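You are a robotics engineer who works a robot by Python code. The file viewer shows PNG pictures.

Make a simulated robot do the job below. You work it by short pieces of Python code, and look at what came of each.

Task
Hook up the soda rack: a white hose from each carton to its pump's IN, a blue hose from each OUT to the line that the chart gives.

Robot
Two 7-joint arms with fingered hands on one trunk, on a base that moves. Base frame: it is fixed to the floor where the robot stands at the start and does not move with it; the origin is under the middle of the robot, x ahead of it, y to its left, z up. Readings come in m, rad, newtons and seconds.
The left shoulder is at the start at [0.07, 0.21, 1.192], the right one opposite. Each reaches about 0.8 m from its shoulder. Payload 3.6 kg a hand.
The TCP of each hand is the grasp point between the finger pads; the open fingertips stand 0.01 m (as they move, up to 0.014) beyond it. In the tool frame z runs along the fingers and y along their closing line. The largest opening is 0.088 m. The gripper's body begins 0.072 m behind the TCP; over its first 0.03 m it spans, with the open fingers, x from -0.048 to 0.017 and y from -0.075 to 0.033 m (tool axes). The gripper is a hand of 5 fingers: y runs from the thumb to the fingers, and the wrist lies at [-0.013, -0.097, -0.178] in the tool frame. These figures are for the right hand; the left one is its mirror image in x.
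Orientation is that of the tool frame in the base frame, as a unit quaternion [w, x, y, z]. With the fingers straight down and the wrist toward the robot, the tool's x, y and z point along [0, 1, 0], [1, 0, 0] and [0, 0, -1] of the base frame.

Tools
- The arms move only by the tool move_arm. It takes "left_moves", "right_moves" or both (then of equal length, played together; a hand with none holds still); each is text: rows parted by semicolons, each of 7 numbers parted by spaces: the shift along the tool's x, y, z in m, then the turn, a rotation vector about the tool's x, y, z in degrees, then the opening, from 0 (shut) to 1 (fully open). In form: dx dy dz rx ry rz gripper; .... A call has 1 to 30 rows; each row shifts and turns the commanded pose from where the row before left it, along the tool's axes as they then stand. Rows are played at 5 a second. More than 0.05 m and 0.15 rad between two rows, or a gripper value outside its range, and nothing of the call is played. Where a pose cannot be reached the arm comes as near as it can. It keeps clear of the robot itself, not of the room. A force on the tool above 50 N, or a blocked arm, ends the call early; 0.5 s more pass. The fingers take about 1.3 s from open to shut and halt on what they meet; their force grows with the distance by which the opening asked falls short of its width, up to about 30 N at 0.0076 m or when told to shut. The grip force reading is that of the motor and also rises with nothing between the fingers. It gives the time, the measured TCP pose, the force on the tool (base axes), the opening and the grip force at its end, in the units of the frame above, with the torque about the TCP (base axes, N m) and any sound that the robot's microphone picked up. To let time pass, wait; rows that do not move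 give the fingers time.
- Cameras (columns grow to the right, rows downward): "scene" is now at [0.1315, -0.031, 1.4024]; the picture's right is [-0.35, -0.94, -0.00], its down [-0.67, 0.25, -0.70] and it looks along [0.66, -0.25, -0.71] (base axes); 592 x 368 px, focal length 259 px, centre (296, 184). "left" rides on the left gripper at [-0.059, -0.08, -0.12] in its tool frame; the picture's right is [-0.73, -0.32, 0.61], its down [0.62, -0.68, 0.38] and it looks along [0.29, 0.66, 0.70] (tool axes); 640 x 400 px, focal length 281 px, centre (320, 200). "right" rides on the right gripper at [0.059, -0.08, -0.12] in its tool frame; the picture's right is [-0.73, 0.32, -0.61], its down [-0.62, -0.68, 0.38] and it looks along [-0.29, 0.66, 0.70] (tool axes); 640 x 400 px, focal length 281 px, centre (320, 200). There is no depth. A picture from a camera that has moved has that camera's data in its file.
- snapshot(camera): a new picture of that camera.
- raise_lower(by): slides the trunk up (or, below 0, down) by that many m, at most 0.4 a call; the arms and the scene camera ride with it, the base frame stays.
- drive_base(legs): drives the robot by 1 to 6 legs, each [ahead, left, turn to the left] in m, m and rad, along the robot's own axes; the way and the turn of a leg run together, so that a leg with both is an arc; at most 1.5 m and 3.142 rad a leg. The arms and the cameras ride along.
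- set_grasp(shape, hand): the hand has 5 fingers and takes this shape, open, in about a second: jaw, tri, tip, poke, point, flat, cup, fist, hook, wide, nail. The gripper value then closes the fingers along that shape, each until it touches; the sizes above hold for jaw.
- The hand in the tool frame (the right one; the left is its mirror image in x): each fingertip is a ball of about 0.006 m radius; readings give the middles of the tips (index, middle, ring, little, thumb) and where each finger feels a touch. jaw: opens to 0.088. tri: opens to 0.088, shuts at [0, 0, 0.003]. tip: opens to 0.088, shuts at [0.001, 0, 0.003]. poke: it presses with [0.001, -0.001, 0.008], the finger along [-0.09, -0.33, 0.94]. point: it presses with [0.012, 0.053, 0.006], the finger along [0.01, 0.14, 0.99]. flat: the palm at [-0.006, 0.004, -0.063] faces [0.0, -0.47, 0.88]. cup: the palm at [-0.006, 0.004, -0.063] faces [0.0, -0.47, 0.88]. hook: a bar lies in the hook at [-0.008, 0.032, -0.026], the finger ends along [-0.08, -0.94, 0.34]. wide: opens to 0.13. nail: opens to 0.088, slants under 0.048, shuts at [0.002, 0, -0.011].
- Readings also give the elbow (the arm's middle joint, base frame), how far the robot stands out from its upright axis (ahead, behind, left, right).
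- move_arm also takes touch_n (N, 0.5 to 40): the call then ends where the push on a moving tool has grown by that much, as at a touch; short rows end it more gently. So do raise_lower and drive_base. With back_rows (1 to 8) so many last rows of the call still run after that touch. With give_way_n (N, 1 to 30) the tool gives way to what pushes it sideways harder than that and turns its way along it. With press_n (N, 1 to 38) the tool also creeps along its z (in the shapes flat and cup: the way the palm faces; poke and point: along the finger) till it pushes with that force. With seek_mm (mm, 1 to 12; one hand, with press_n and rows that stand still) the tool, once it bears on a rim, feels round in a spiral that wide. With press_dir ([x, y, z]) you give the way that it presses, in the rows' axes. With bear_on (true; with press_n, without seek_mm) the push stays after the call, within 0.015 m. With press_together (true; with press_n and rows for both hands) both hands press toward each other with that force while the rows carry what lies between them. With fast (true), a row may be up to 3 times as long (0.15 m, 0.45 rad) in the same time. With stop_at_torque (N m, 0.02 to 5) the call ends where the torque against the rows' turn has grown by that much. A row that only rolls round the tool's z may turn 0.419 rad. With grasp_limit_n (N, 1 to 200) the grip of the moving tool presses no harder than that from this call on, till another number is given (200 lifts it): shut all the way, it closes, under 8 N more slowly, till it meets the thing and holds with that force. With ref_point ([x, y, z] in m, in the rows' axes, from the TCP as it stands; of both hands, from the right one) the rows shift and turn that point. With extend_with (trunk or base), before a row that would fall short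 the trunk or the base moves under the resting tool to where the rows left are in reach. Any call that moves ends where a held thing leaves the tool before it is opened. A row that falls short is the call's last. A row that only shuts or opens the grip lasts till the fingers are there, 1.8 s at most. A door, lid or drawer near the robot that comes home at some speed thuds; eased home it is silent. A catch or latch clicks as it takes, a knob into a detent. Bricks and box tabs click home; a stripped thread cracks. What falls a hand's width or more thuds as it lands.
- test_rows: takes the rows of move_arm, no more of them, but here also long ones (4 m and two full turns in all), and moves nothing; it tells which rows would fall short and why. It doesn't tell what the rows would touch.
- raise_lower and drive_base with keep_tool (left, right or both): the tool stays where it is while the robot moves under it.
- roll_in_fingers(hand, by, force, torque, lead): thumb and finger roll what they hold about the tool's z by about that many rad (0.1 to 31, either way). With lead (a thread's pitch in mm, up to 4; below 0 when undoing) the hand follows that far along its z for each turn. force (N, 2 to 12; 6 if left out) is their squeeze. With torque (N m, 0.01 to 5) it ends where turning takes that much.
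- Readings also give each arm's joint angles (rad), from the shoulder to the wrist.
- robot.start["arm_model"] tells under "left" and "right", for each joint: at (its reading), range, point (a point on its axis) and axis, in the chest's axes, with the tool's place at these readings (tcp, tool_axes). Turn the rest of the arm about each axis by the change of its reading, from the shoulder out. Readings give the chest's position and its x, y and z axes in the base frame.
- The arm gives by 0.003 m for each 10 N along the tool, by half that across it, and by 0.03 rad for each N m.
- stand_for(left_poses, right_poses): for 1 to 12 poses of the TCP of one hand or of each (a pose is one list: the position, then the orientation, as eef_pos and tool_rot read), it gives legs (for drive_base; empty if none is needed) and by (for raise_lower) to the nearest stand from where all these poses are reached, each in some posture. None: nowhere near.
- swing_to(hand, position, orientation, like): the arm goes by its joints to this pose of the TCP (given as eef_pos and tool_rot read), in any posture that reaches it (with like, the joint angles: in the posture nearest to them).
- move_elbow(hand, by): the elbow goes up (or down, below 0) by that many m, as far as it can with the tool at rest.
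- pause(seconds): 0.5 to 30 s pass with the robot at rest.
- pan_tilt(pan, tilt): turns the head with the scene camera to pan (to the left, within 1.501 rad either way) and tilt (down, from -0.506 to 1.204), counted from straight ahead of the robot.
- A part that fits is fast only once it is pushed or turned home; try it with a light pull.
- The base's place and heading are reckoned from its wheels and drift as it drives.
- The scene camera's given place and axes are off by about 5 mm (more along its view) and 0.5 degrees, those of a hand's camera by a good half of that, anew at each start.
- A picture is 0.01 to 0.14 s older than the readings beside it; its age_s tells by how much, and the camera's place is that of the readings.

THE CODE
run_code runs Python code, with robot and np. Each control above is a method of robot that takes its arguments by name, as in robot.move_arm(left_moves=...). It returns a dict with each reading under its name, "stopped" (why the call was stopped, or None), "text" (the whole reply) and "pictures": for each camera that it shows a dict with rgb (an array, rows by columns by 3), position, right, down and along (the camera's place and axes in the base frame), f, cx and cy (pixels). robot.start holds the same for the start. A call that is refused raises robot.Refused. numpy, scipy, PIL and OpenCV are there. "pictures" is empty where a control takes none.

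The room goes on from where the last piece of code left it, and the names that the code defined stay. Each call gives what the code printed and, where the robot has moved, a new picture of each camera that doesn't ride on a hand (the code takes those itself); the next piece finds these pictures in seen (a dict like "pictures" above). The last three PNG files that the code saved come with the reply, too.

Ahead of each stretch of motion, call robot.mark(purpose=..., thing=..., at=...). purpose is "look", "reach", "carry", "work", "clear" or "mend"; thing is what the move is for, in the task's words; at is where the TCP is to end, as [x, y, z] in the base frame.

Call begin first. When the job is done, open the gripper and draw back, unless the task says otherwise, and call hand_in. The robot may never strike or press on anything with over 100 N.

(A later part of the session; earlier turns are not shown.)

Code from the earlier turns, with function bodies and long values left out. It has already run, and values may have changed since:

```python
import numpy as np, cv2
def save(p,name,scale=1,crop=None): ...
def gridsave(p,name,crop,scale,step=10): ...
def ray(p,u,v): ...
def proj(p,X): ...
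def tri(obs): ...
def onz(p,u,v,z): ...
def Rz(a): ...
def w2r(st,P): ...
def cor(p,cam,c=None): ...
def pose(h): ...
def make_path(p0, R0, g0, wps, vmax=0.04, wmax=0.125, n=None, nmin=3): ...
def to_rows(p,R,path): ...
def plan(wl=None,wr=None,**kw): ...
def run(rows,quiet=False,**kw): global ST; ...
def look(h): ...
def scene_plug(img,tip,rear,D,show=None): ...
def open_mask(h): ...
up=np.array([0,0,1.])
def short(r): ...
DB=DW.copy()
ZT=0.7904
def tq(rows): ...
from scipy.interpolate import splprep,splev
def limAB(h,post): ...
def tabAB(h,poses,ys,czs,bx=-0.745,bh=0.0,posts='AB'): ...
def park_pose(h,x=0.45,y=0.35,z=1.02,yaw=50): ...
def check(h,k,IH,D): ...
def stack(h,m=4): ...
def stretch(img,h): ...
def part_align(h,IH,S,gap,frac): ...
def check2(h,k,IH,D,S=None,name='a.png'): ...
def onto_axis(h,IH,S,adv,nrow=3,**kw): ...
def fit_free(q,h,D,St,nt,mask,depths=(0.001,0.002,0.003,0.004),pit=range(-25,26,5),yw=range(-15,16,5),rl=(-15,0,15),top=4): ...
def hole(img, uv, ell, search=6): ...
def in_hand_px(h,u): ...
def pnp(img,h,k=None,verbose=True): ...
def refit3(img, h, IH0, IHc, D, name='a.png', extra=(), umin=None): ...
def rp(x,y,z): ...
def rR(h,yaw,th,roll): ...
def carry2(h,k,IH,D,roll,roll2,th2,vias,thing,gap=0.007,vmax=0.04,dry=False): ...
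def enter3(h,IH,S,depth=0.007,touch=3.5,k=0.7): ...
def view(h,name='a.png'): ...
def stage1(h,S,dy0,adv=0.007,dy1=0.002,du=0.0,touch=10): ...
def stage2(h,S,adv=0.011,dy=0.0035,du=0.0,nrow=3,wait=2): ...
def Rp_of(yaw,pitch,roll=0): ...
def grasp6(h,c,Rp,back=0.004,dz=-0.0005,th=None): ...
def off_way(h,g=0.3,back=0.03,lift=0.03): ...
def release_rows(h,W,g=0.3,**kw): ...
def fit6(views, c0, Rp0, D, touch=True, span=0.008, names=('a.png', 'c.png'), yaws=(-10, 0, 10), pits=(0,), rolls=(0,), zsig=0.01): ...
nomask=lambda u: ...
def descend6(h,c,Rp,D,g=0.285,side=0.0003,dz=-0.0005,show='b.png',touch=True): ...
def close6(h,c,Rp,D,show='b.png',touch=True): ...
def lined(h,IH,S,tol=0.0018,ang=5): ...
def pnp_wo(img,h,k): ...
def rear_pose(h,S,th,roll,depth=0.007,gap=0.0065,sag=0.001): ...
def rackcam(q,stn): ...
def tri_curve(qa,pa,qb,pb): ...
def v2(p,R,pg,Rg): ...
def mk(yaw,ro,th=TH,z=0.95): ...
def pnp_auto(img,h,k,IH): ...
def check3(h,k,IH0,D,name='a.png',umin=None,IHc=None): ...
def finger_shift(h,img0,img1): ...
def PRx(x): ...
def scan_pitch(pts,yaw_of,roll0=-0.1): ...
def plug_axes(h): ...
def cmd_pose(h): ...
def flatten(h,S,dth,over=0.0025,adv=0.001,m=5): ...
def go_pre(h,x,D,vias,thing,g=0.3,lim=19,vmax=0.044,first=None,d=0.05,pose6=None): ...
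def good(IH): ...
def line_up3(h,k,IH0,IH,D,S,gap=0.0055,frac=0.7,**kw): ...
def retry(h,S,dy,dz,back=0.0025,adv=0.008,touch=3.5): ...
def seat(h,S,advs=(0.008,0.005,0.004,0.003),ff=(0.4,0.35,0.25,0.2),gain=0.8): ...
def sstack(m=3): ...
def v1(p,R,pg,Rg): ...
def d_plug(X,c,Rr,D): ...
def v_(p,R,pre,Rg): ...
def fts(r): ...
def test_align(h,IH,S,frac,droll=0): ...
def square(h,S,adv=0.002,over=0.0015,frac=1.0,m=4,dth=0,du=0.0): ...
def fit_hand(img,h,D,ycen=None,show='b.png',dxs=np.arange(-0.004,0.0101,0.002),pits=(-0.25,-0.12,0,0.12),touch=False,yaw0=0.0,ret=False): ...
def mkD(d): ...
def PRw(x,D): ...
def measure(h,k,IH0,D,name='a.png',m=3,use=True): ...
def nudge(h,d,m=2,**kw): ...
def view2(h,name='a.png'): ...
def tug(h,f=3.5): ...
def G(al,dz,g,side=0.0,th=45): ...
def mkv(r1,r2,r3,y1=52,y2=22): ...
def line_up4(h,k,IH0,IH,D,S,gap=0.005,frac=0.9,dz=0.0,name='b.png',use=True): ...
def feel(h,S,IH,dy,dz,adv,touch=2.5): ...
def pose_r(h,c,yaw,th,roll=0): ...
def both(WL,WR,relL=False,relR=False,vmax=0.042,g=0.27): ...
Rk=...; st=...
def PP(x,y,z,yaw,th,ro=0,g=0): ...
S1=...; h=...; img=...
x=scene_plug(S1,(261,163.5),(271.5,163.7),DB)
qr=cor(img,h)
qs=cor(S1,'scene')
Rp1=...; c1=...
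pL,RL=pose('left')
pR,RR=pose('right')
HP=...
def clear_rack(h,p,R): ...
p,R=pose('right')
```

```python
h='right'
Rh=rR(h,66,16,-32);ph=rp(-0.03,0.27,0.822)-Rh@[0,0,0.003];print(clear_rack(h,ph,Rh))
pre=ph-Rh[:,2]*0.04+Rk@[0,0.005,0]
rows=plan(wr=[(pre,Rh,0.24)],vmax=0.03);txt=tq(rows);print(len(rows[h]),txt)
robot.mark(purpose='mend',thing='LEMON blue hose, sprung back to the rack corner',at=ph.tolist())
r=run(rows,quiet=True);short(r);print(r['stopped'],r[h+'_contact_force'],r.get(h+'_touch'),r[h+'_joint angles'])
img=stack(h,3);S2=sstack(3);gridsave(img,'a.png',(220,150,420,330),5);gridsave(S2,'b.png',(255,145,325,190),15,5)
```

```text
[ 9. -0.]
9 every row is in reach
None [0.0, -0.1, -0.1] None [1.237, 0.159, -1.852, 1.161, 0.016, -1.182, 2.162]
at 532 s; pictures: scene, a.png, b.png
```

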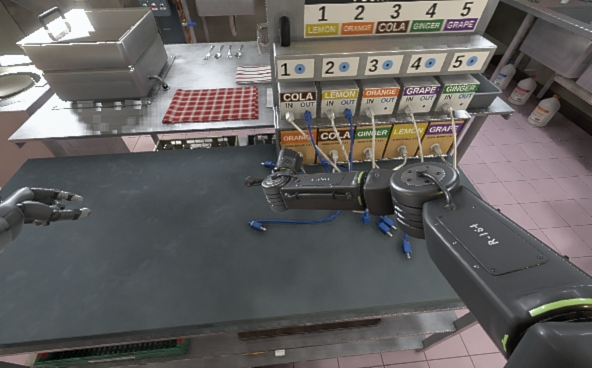

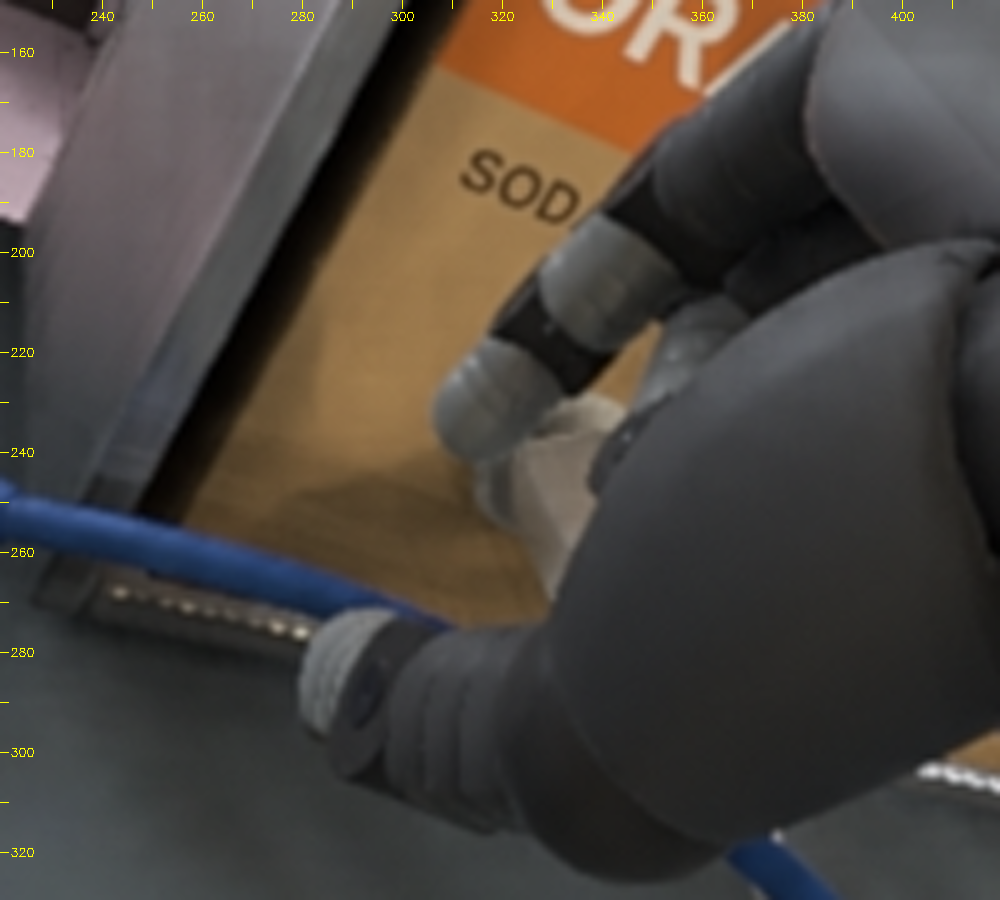

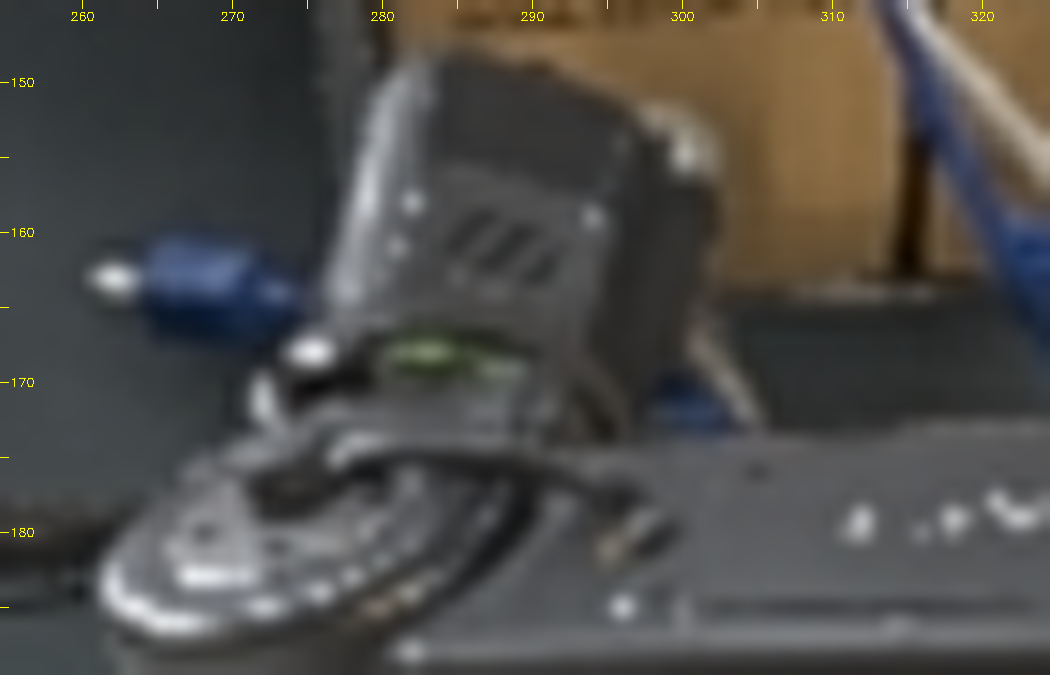

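```python
q=cor(img,h)
c1,Rp1=fit6([(q,open_mask(h),1),(cor(S2,'scene'),nomask,0.5)],c1,Rp1,DB,rolls=(0,),yaws=(-8,0,8),pits=(-5,0,5),names=('a.png',None),span=0.004)
ce=c1+Rp1@[-0.0245,0,0];print('collar end',w2r(st,ce).round(4),proj(q,ce).round(1))
rgb=img['rgb'].astype(float);bl=rgb[...,2]-0.5*(rgb[...,0]+rgb[...,1]);bl=bl/(rgb.mean(2)+25)
res=[]
for u in (226,232,240,250,260,270,280):
    col=bl[235:285,u-1:u+2].mean(1);ys=np.arange(235,285)+0.5;yy=np.linspace(ys[0],ys[-1],500);cc=np.interp(yy,ys,col);i=cc.argmax()
    b0=np.median(col[max(0,int(i/10)-11):max(1,int(i/10)-7)]);b1=np.median(col[int(i/10)+8:int(i/10)+12]);pk=np.median(cc[cc>0.75*cc.max()])
    a=i
    while cc[a]>(pk+b0)/2:a-=1
    b=i
    while cc[b]>(pk+b1)/2:b+=1
    res.append((u+.5,(yy[a]+yy[b])/2,yy[b]-yy[a]));print(np.round(res[-1],2))
qa=cor(S1,'scene');pts=[(272,163.8),(276,164.1),(280,164.6),(286,165.5),(292,166.6),(298,169)]
tck,_=splprep((np.array(pts)+.5).T,s=0.2,k=2);cur=np.array(splev(np.linspace(-0.1,1.1,400),tck)).T
for u,v,w in res:
    o,d=ray(q,u,v);X=o+np.linspace(0.12,0.25,261)[:,None]*d/np.linalg.norm(d);e=np.linalg.norm(cur[None]-proj(qa,X)[:,None],axis=2).min(1);i=e.argmin()
    z=(X[i]-o)@q['along'];print(u,w2r(st,X[i]).round(3),'+-',(np.sum(e<0.4)*0.25),'diam',round(w*0.98*z/q['f']*1e3,2))
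```

```text
-12.41 [0.0071 0.3225 0.8018] yaw,pitch,roll [57.3 17.5 -1.4] 0.28 87
-12.35 [0.007  0.3226 0.8019] yaw,pitch,roll [56.8 17.6 -2. ] 0.37 89
-12.27 [0.007  0.3226 0.8019] yaw,pitch,roll [56.2 17.7 -2. ] 0.4 88
collar end [-0.0055  0.3029  0.8092] [220.6 253.2]
[226.5  253.91  10.11]
[232.5  255.34  10.41]
[240.5  256.56  10.9 ]
[250.5  258.87  11.78]
[260.5  261.91  10.41]
[270.5  264.52  10.31]
[280.5  267.41  10.02]
226.5 [-0.004  0.299  0.809] +- 7.75 diam 6.84
232.5 [-0.007  0.295  0.811] +- 7.75 diam 6.99
240.5 [-0.012  0.292  0.815] +- 7.25 diam 7.18
250.5 [-0.018  0.287  0.819] +- 6.75 diam 7.64
260.5 [-0.022  0.281  0.822] +- 6.5 diam 6.68
270.5 [-0.027  0.276  0.825] +- 6.0 diam 6.52
280.5 [-0.032  0.272  0.828] +- 5.75 diam 6.24
at 532 s; pictures: a.png
```

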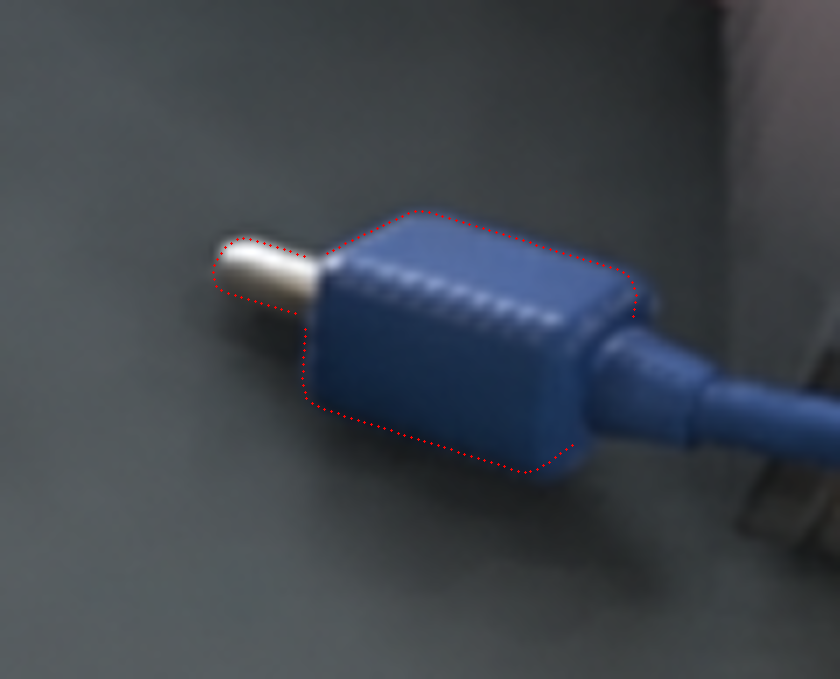

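```python
p,R=pose(h);X=rp(-0.0255,0.2715,0.8225);ph=X-R@[0,-0.001,0.001];print(clear_rack(h,ph,R))
rows=plan(wr=[((p+ph)/2+up*0.003,R,0.24),(ph,R,0.24)],vmax=0.014);print(len(rows[h]),tq(rows))
r=run(rows,quiet=True,touch_n=4);short(r);print(r['stopped'],fts(r),(Rk.T@(pose(h)[0]-ph)*1e3).round(1))
img=stack(h,3);gridsave(img,'a.png',(200,170,400,330),5)
q2=cor(img,h);print(proj(q2,X))
```

```text
[ 2. -1.]
5 every row is in reach
None ('w 0.0229 gf 0.0 d 34.3', [[-0.0002, 0.0173, 0.0028], [-0.001, -0.017, 0.0019]], [], [-0.1, -0.6, -0.3]) [-1.3 -0.9 -1.4]
[307.3568 255.1008]
at 534 s; pictures: scene, a.png
```

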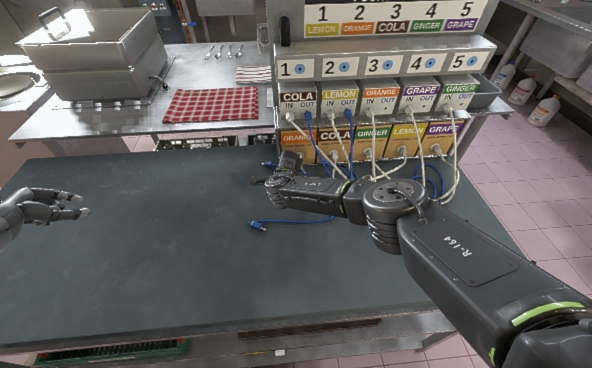

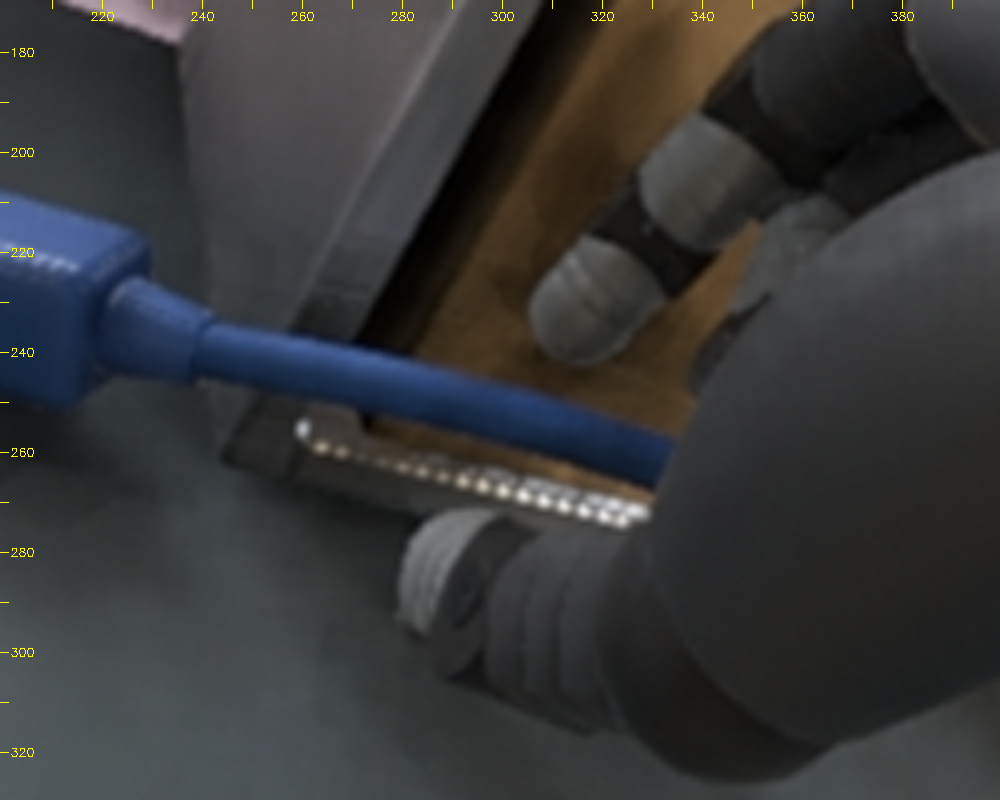

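```python
def hose_col(img,u,v0,v1):
    rgb=img['rgb'].astype(float);bl=(rgb[...,2]-0.5*(rgb[...,0]+rgb[...,1]))/(rgb.mean(2)+25)
    col=bl[v0:v1,u-1:u+2].mean(1);w=np.clip(col-0.45*col.max(),0,0.3*col.max());return (u+.5,(w*(np.arange(v0,v1)+.5)).sum()/w.sum())
P2=[hose_col(img,u,228,268) for u in (250,265,280,295,305,315,325)];print(np.round(P2,1).tolist())
P1=np.array([(a,b) for a,b,c in res]+[(295.5,272.0),(305.5,276)]);cf_=np.polyfit(P1[:,0],P1[:,1],2);p,R=pose(h)
for u in P2:
    o,d=ray(q2,*u);Xs_=o+np.linspace(0.12,0.22,401)[:,None]*d/np.linalg.norm(d);U=proj(q,Xs_);e=np.abs(np.polyval(cf_,U[:,0])-U[:,1]);i=e.argmin()
    print(u[0],w2r(st,Xs_[i]).round(4),'tool',(R.T@(Xs_[i]-p)*1e3).round(1),U[i].round(0))
```

```text
[[250.5, 241.2], [265.5, 243.6], [280.5, 247.0], [295.5, 251.4], [305.5, 253.7], [315.5, 256.7], [325.5, 260.2]]
250.5 [0.0064 0.2904 0.8014] tool [22.4  5.7 36.1] [233. 255.]
265.5 [-0.0029  0.2851  0.8083] tool [16.7  3.9 24.9] [244. 258.]
280.5 [-0.0084  0.2785  0.8122] tool [10.   4.1 18.2] [256. 261.]
295.5 [-0.0097  0.2694  0.8129] tool [ 1.2  6.6 16.5] [269. 264.]
305.5 [-0.016   0.2668  0.8171] tool [-1.8  4.9  9.3] [276. 266.]
315.5 [-0.0189  0.262   0.8187] tool [-6.7  5.2  6.2] [284. 268.]
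325.5 [-0.0204  0.2561  0.8193] tool [-12.5   6.3   4.6] [292. 271.]
at 534 s; pictures: none, as the robot has not moved
```

```python
c1b,Rp1b=fit6([(q2,open_mask(h),1)],c1,Rp1,DB,rolls=(0,),yaws=(0,),pits=(0,),names=('a.png',None),span=0.003)
ceb=c1b+Rp1b@[-0.0245,0,0];print(w2r(st,ceb).round(4),proj(q2,ceb).round(1),proj(q2,ce).round(1))
dv=proj(q2,ce)[1]-240.8;dv1=proj(q,ce)[1]-253.0
print(dv,dv1)
for u in P2:
    o,d=ray(q2,u[0],u[1]+dv);Xs_=o+np.linspace(0.12,0.22,401)[:,None]*d/np.linalg.norm(d);U=proj(q,Xs_);e=np.abs(np.polyval(cf_,U[:,0])+dv1-U[:,1]);i=e.argmin()
    print(u[0],w2r(st,Xs_[i]).round(4),'tool',(R.T@(Xs_[i]-p)*1e3).round(1))
```

```text
-11.39 [0.0046 0.3207 0.802 ] yaw,pitch,roll [57.1 17.6 -2.7] 0.22 96
[-0.008   0.3011  0.8094] [240.2 240.2] [236.7 236.9]
-3.911263435016309 0.18304719711318285
250.5 [-0.0203  0.3013  0.8204] tool [30.1 -8.8  5.6]
265.5 [-0.0265  0.2965  0.825 ] tool [25.  -9.4 -1.9]
280.5 [-0.0299  0.2905  0.8276] tool [19.2 -8.6 -6.2]
295.5 [-0.0308  0.2829  0.8281] tool [11.9 -6.4 -7.5]
305.5 [-0.035   0.2802  0.8309] tool [  8.9  -7.2 -12.4]
315.5 [-0.0369  0.2758  0.832 ] tool [  4.6  -6.6 -14.5]
325.5 [-0.038   0.2707  0.8323] tool [ -0.4  -5.5 -15.6]
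at 534 s; pictures: a.png
```

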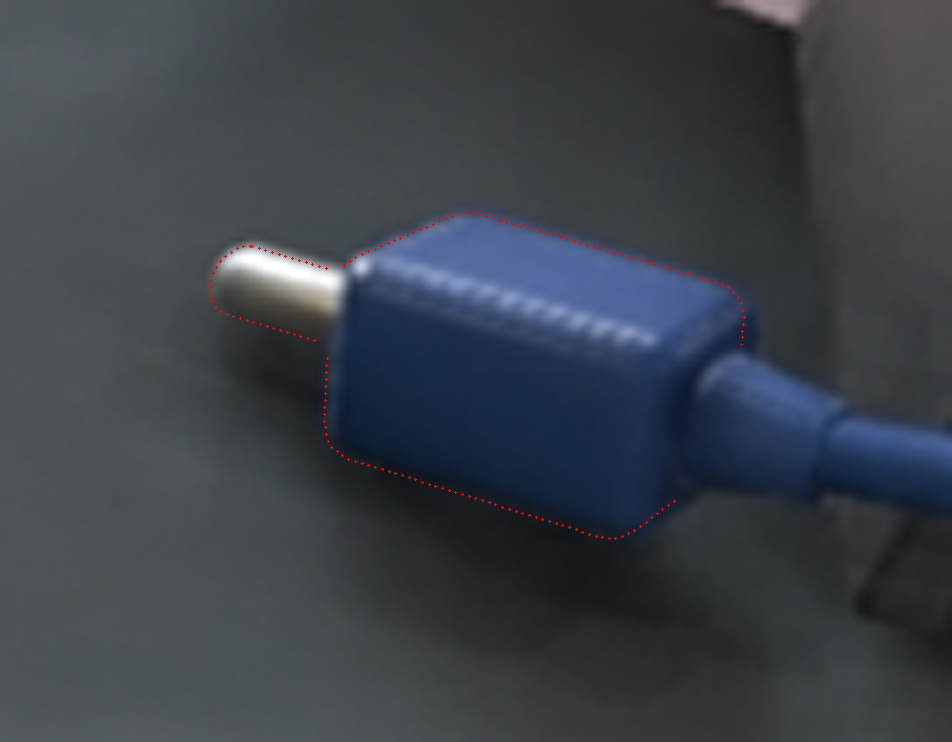

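```python
p,R=pose(h);p1=p+R@[0,0.0015,0.005]
r=run({h:to_rows(p,R,[((p+p1)/2,R,0.2),(p1,R,0.17),(p1,R,0)])},quiet=True,grasp_limit_n=12);print(r['stopped'],fts(r))
img=stack(h,2);gridsave(img,'a.png',(200,170,400,330),5)
```

```text
None ('w 0.0001 gf 12.1 d 10.6', [[0.0011, 0.0054, 0.0037], [0.0007, -0.0052, 0.0032]], [], [0.5, -0.9, -0.1])
at 537 s; pictures: scene, a.png
```

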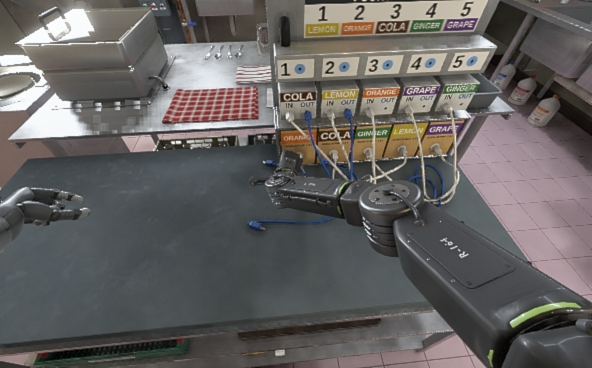

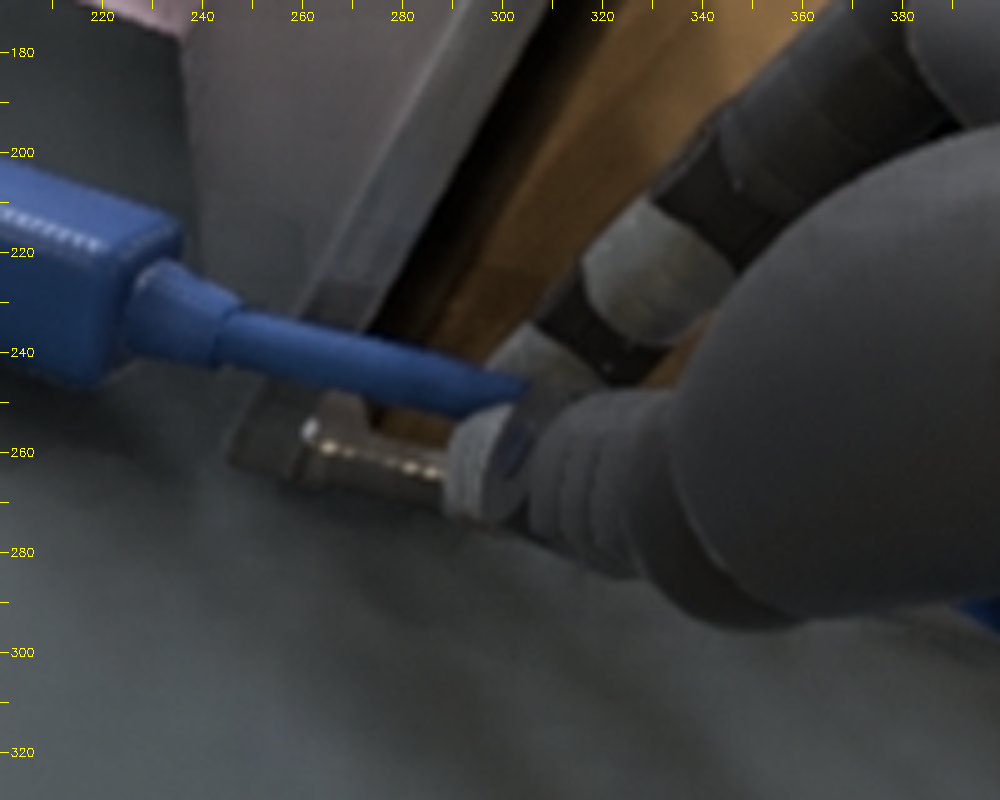

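```python
p,R=pose(h);piv=np.array([0,0,0.003])
W=[(p+Rk@[-0.03,0.008,0.004],R,0),PP(-0.11,0.31,0.82,75,24,-14),PP(-0.16,0.325,0.803,80,32,0),PP(-0.165,0.325,0.799,80,32,0)]
rows=plan(wr=W,vmax=0.028);txt=tq(rows);print(len(rows[h]),txt)
robot.mark(purpose='mend',thing='LEMON blue hose, drawn into the open',at=W[-1][0].tolist())
r=run(rows,quiet=True);short(r);print(r['stopped'],fts(r))
img=stack(h,2);save(img,'a.png',2);S1=sstack(3);gridsave(S1,'b.png',(225,140,345,240),9)
```

```text
9 every row is in reach
None ('w 0.0001 gf 11.9 d 10.6', [[0.0011, 0.0054, 0.0037], [0.0007, -0.0052, 0.0032]], [], [0.6, 0.0, 0.4])
at 539 s; pictures: scene, a.png, b.png
```

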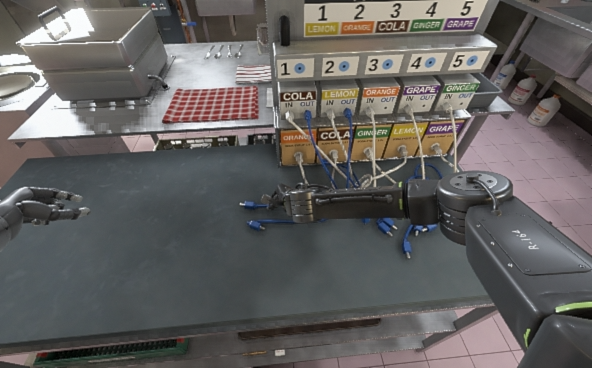

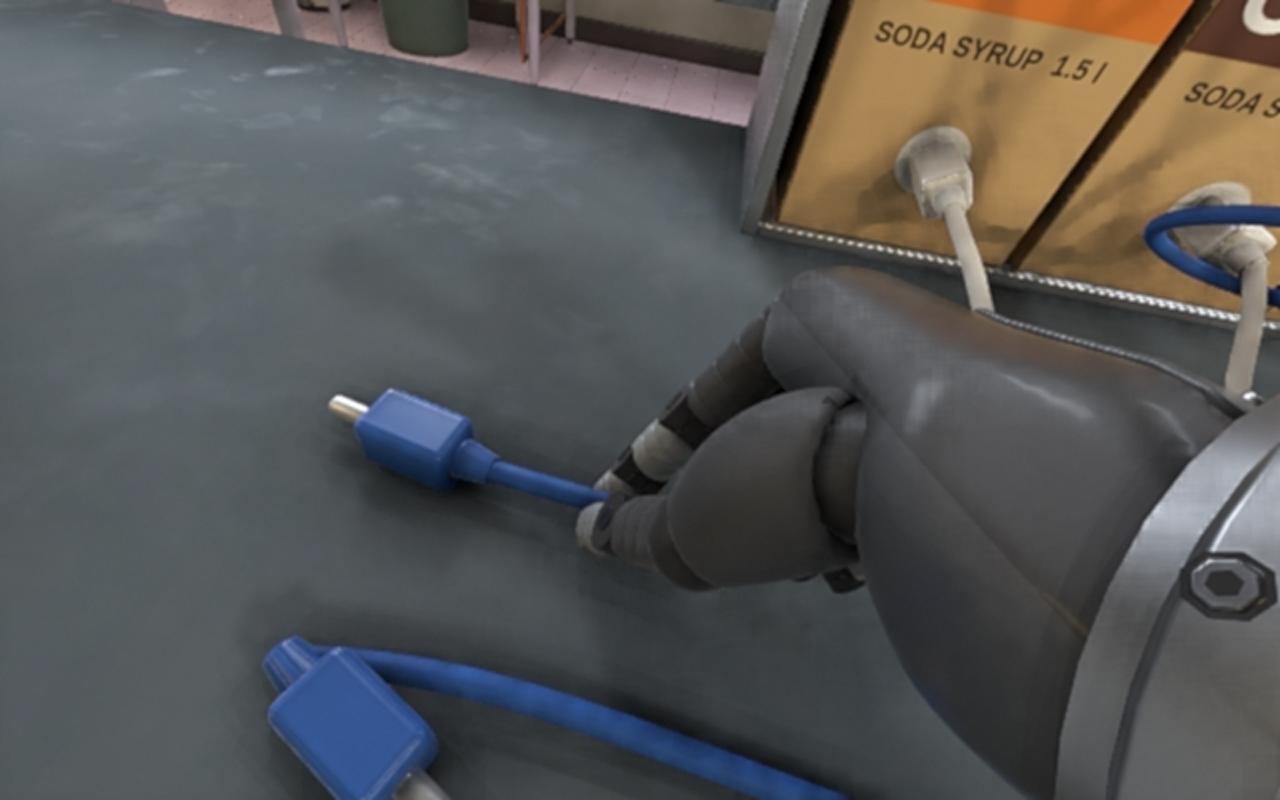

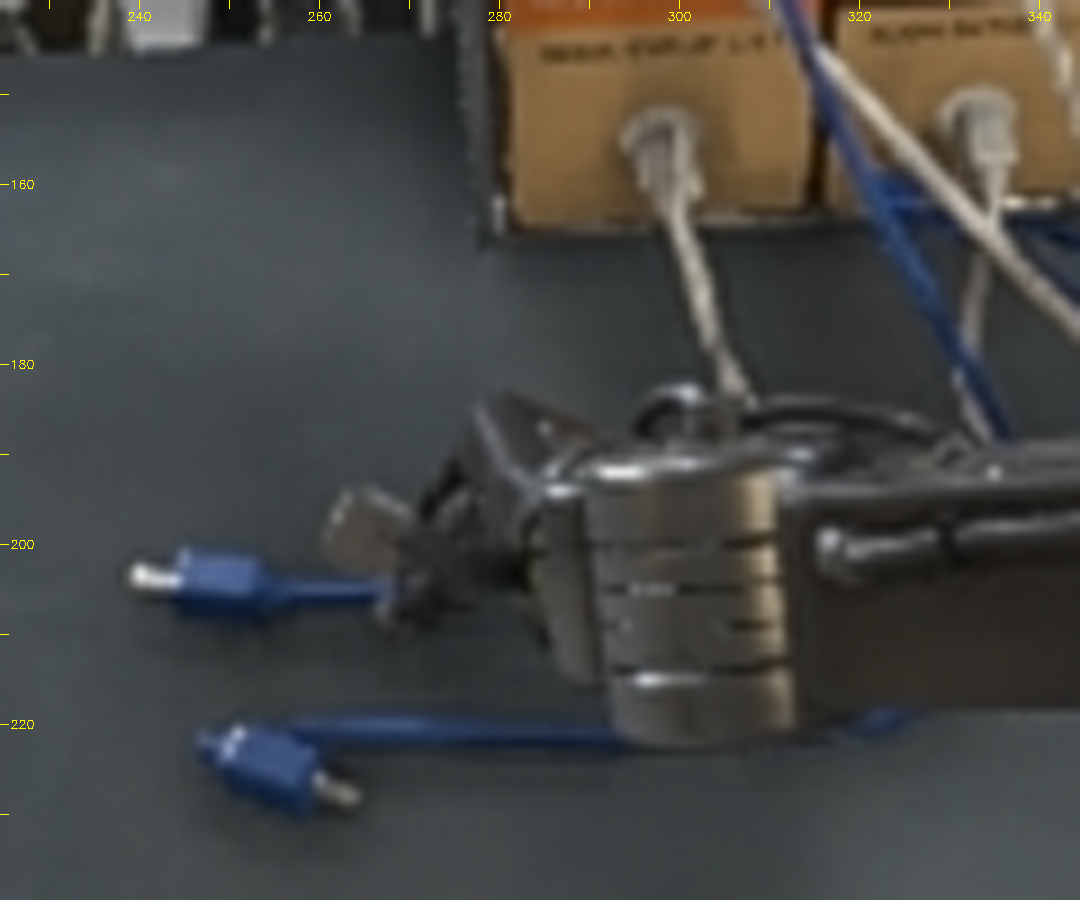

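```python
x=scene_plug(S1,(239.3,204),(253.5,205.3),DB)
c1,Rp1=fit6([(cor(img,h),open_mask(h),1),(cor(S1,'scene'),nomask,0.3)],x[[0,1,3]],Rz(x[2]),DB,rolls=(0,),yaws=(-8,0,8),pits=(0,),names=('a.png',None),span=0.005)
yw=np.arctan2(Rp1[1,0],Rp1[0,0]);Rf=Rz(yw);c1[2]=0.7988
p,R=pose(h);e=Rf.T@(p+R@piv-c1);print('pinch now',(e*1e3).round(1))
a0=e[0]
path=[G(a0+0.002,-0.0015,0.12,-0.004,32),G(a0*0.8,-0.0015,0.22,-0.006,32),G(a0*0.55,-0.001,0.29,-0.005,33),G(a0*0.33,-0.0005,0.3,-0.001,36),G(-0.011,0,0.3,0.001,40),G(-0.006,0,0.3,0.001,44)]
rows={h:to_rows(p,R,path)};txt=tq(rows);print(txt)
robot.mark(purpose='reach',thing='blue hose for line 1',at=path[-1][0].tolist())
r=run(rows,quiet=True,grasp_limit_n=19);short(r);p,R=pose(h);print('err',(Rf.T@(p-path[-1][0])*1e3).round(1),r[h+'_contact_force'],r.get(h+'_touch'),r['stopped'])
look(h);img=stack(h,2);save(img,'b.png',2)
c2_,Rp2=fit6([(cor(img,h),open_mask(h),1)],c1,Rf,DB,rolls=(0,),yaws=(-15,0,15),pits=(0,),names=('a.png',None),span=0.008)
e=Rp2.T@(p+R@[0,-0.001,0.003]-c2_);print('pinch in plug frame',(e*1e3).round(1))
```

```text
scene plug [ 0.8009 -0.0853  1.2126] -> [ 0.7996 -0.0873  1.1826  0.7987] 67.8 0.19 19 rack frame [-0.153  0.38   0.799]
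-12.6 [-0.1551  0.3794  0.7996] yaw,pitch,roll [78.  -0.6 -7.2] 0.34 105
-12.57 [-0.155   0.3796  0.7994] yaw,pitch,roll [77.4 -0.2 -6.5] 0.41 109
-12.46 [-0.1551  0.3796  0.7995] yaw,pitch,roll [77.1  0.4 -7.2] 0.42 104
pinch now [-58.3  -1.1   1.5]
every row is in reach
err [-0.9 -1.7 -1. ] [-0.3, -0.8, 1.4] None None
-5.77 [-0.1515  0.3791  0.8036] yaw,pitch,roll [104.4 -15.1  47.8] 0.15 53
-4.27 [-0.1532  0.3777  0.801 ] yaw,pitch,roll [81.8  2.2 24.2] 0.56 41
-4.2 [-0.1601  0.3753  0.8029] yaw,pitch,roll [ 53.4  16.2 -16.8] 0.54 32
pinch in plug frame [-7.   0.4 -6.3]
at 541 s; pictures: scene, b.png, a.png
```

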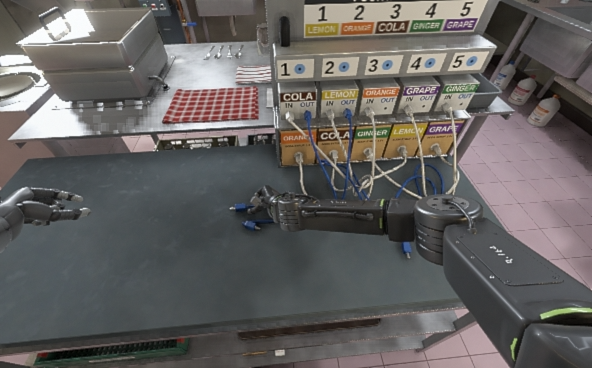

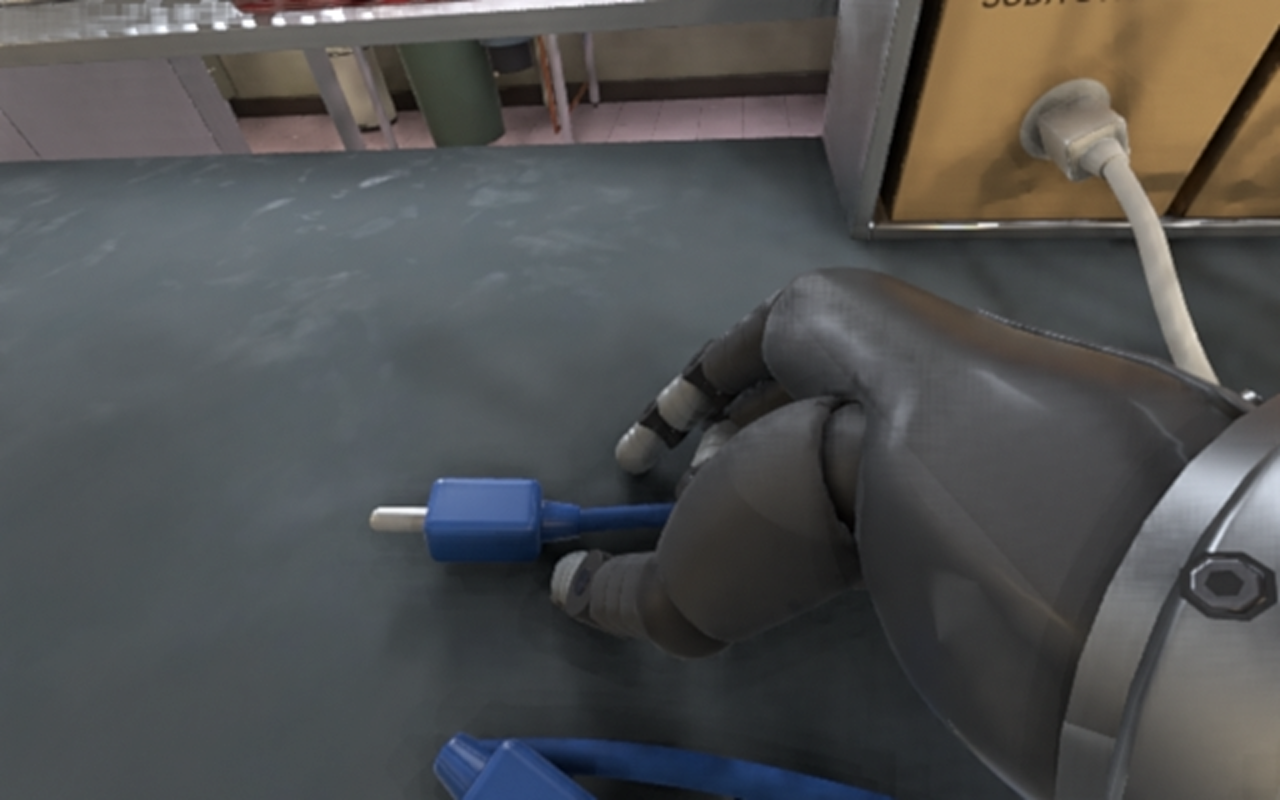

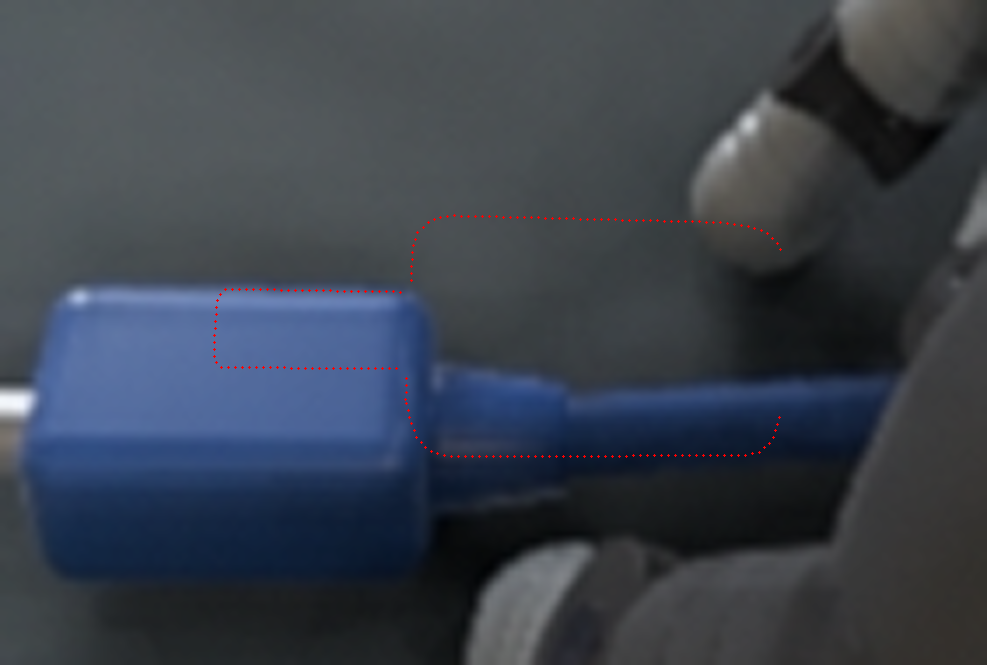

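```python
c2_,Rp2=fit6([(cor(img,h),open_mask(h),1)],c1+Rf@[0.024,0.012,0],Rz(yw+0.2),DB,rolls=(0,),yaws=(-10,0,10),pits=(0,),names=(None,None),span=0.008)
c1=c2_.copy();c1[2]=0.7988;Rf=Rz(np.arctan2(Rp2[1,0],Rp2[0,0]));p,R=pose(h);e=Rf.T@(p+R@piv-c1);print('pinch now',(e*1e3).round(1))
path=[G(e[0]*0.75,0.0005,0.3,-e[1]*0.4,41),G(e[0]*0.45,0.0005,0.3,0,41),G(-0.008,0.0005,0.3,0,43),G(-0.005,0.0005,0.3,0,45)]
rows={h:to_rows(p,R,path)};txt=tq(rows);print(txt)
r=run(rows,quiet=True);short(r);p,R=pose(h);print('err',(Rf.T@(p-path[-1][0])*1e3).round(1),r[h+'_contact_force'],r.get(h+'_touch'),r['stopped'])
look(h);img=stack(h,2)
c2_,Rp2=fit6([(cor(img,h),open_mask(h),1)],c1+Rf@[0.003,0,0],Rf,DB,rolls=(0,),yaws=(-10,0,10),pits=(0,),names=('a.png',None),span=0.008)
e=Rp2.T@(p+R@[0,-0.001,0.003]-c2_);print('pinch in plug frame',(e*1e3).round(1))
```

```text
-13.69 [-0.1607  0.4052  0.8011] yaw,pitch,roll [102.6 -13.1  -0.7] 0.23 151
-13.68 [-0.1606  0.4052  0.8011] yaw,pitch,roll [102.5 -13.   -0.8] 0.23 152
-8.08 [-0.1585  0.4078  0.8025] yaw,pitch,roll [84.3  8.3 51.8] 0.27 64
pinch now [-33.5   1.2  -0. ]
every row is in reach
Traceback (most recent call last):
  File "code285", line 6, in <module>
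    r=run(rows,quiet=True);short(r);p,R=pose(h);print('err',(Rf.T@(p-path[-1][0])*1e3).round(1),r[h+'_contact_force'],r.get(h+'_touch'),r['stopped'])
  File "code15", line 47, in run
    r=robot.move_arm(**{h+'_moves':';'.join(v[i:i+30]) for h,v in rows.items()},**kw);ST=r
Refused: row 1 steps farther than a row can; nothing moved
at 541 s; pictures: scene
```

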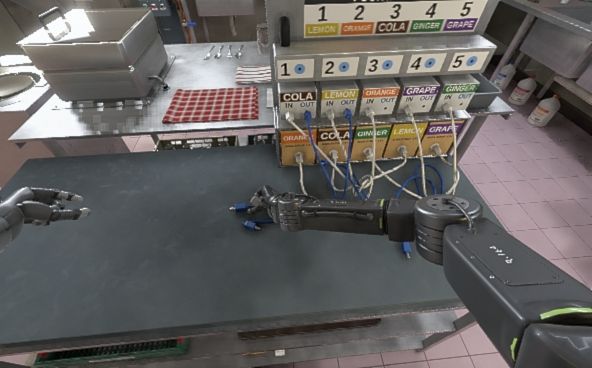

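```python
S1=sstack(3);gridsave(S1,'b.png',(220,190,280,235),16,5)
x=scene_plug(S1,tuple(proj(cor(S1,'scene'),c1+Rf@[0.027,0,0])),tuple(proj(cor(S1,'scene'),c1+Rf@[-0.013,0,0])),DB)
c2_,Rp2=fit6([(cor(img,h),open_mask(h),1),(cor(S1,'scene'),nomask,1.0)],c1,Rz(np.radians(96)+st[2]),DB,rolls=(0,),yaws=(-6,0,6),pits=(-6,0),names=('a.png','c.png'),span=0.004)
```

```text
scene plug [ 0.7964 -0.0612  1.6399] -> [ 0.7993 -0.0606  1.478   0.7987] 84.7 0.24 20 rack frame [-0.158  0.406  0.799]
-13.7 [-0.1606  0.4052  0.8011] yaw,pitch,roll [102.6 -13.1   0.3] 0.22 151
-13.7 [-0.1606  0.4052  0.8011] yaw,pitch,roll [102.5 -13.    0.5] 0.23 151
-13.65 [-0.1607  0.4052  0.8011] yaw,pitch,roll [102.6 -13.1  -0.8] 0.24 152
at 541 s; pictures: b.png, a.png, c.png
```

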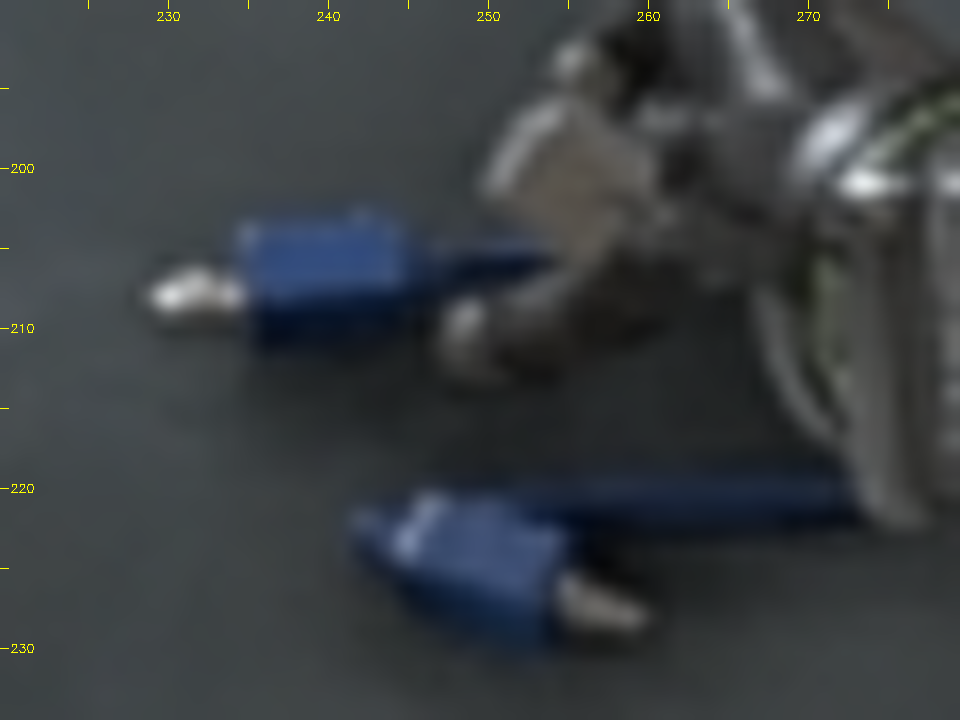

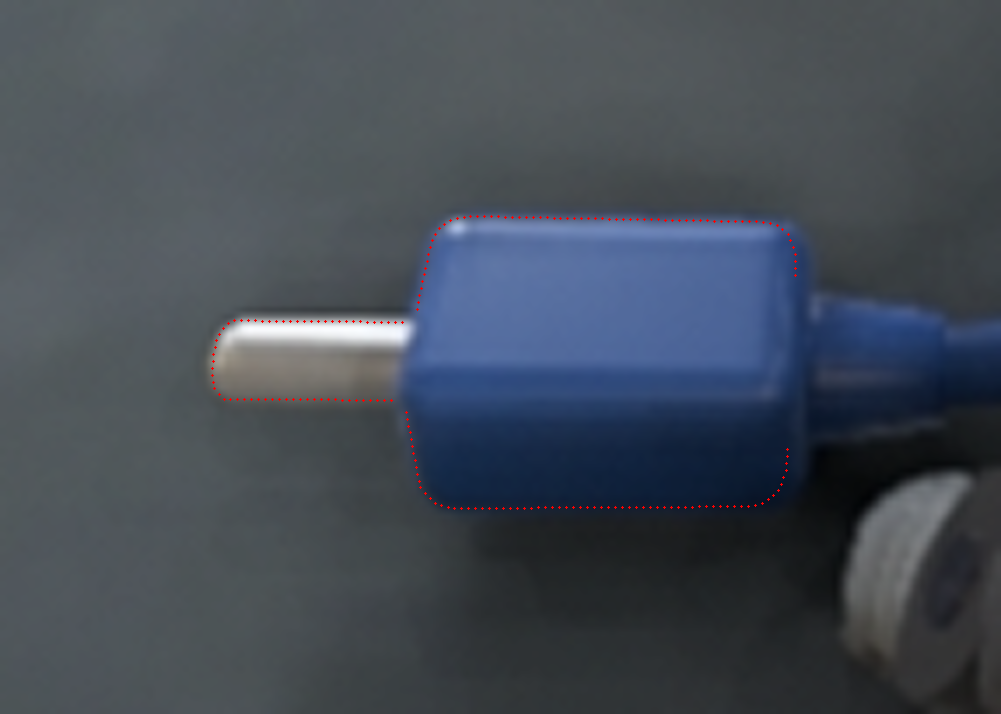

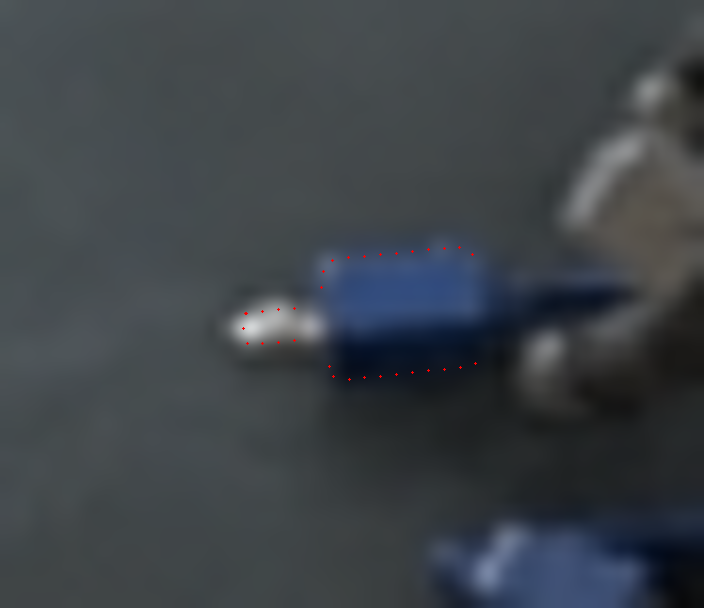

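```python
c1=c2_.copy();c1[2]=0.7990;Rf=Rz(np.radians(98)+st[2]);p,R=pose(h)
W=[G(-0.024,0.002,0.3,0,33),G(-0.008,0.001,0.3,0,33),G(-0.005,0.0008,0.3,0,43)]
rows=plan(wr=W,vmax=0.012);txt=tq(rows);print(len(rows[h]),txt)
r=run(rows,quiet=True);short(r);p,R=pose(h);print('err',(Rf.T@(p-W[-1][0])*1e3).round(1),r[h+'_contact_force'],r.get(h+'_touch'),r['stopped'])
look(h);img=stack(h,2);save(img,'b.png',2)
c2_,Rp2=fit6([(cor(img,h),open_mask(h),1)],c1,Rf,DB,rolls=(0,),yaws=(-10,0,10),pits=(-10,0),names=('a.png',None),span=0.01)
e=Rp2.T@(p+R@[0,-0.001,0.003]-c2_);print('pinch in plug frame',(e*1e3).round(1))
```

```text
8 every row is in reach
err [ 0.7 -0.3 -0.8] [0.3, -1.3, 0.4] None None
-7.8 [-0.1587  0.4209  0.8043] yaw,pitch,roll [ 92.5  25.  -15.1] 0.57 64
-7.19 [-0.1523  0.416   0.8018] yaw,pitch,roll [105.7  -3.7  46.8] 0.33 56
-6.61 [-0.1579  0.4175  0.8008] yaw,pitch,roll [81.4 -6.2 10.8] 0.73 64
pinch in plug frame [-15.8   6.2 -11.9]
at 544 s; pictures: scene, b.png, a.png
```

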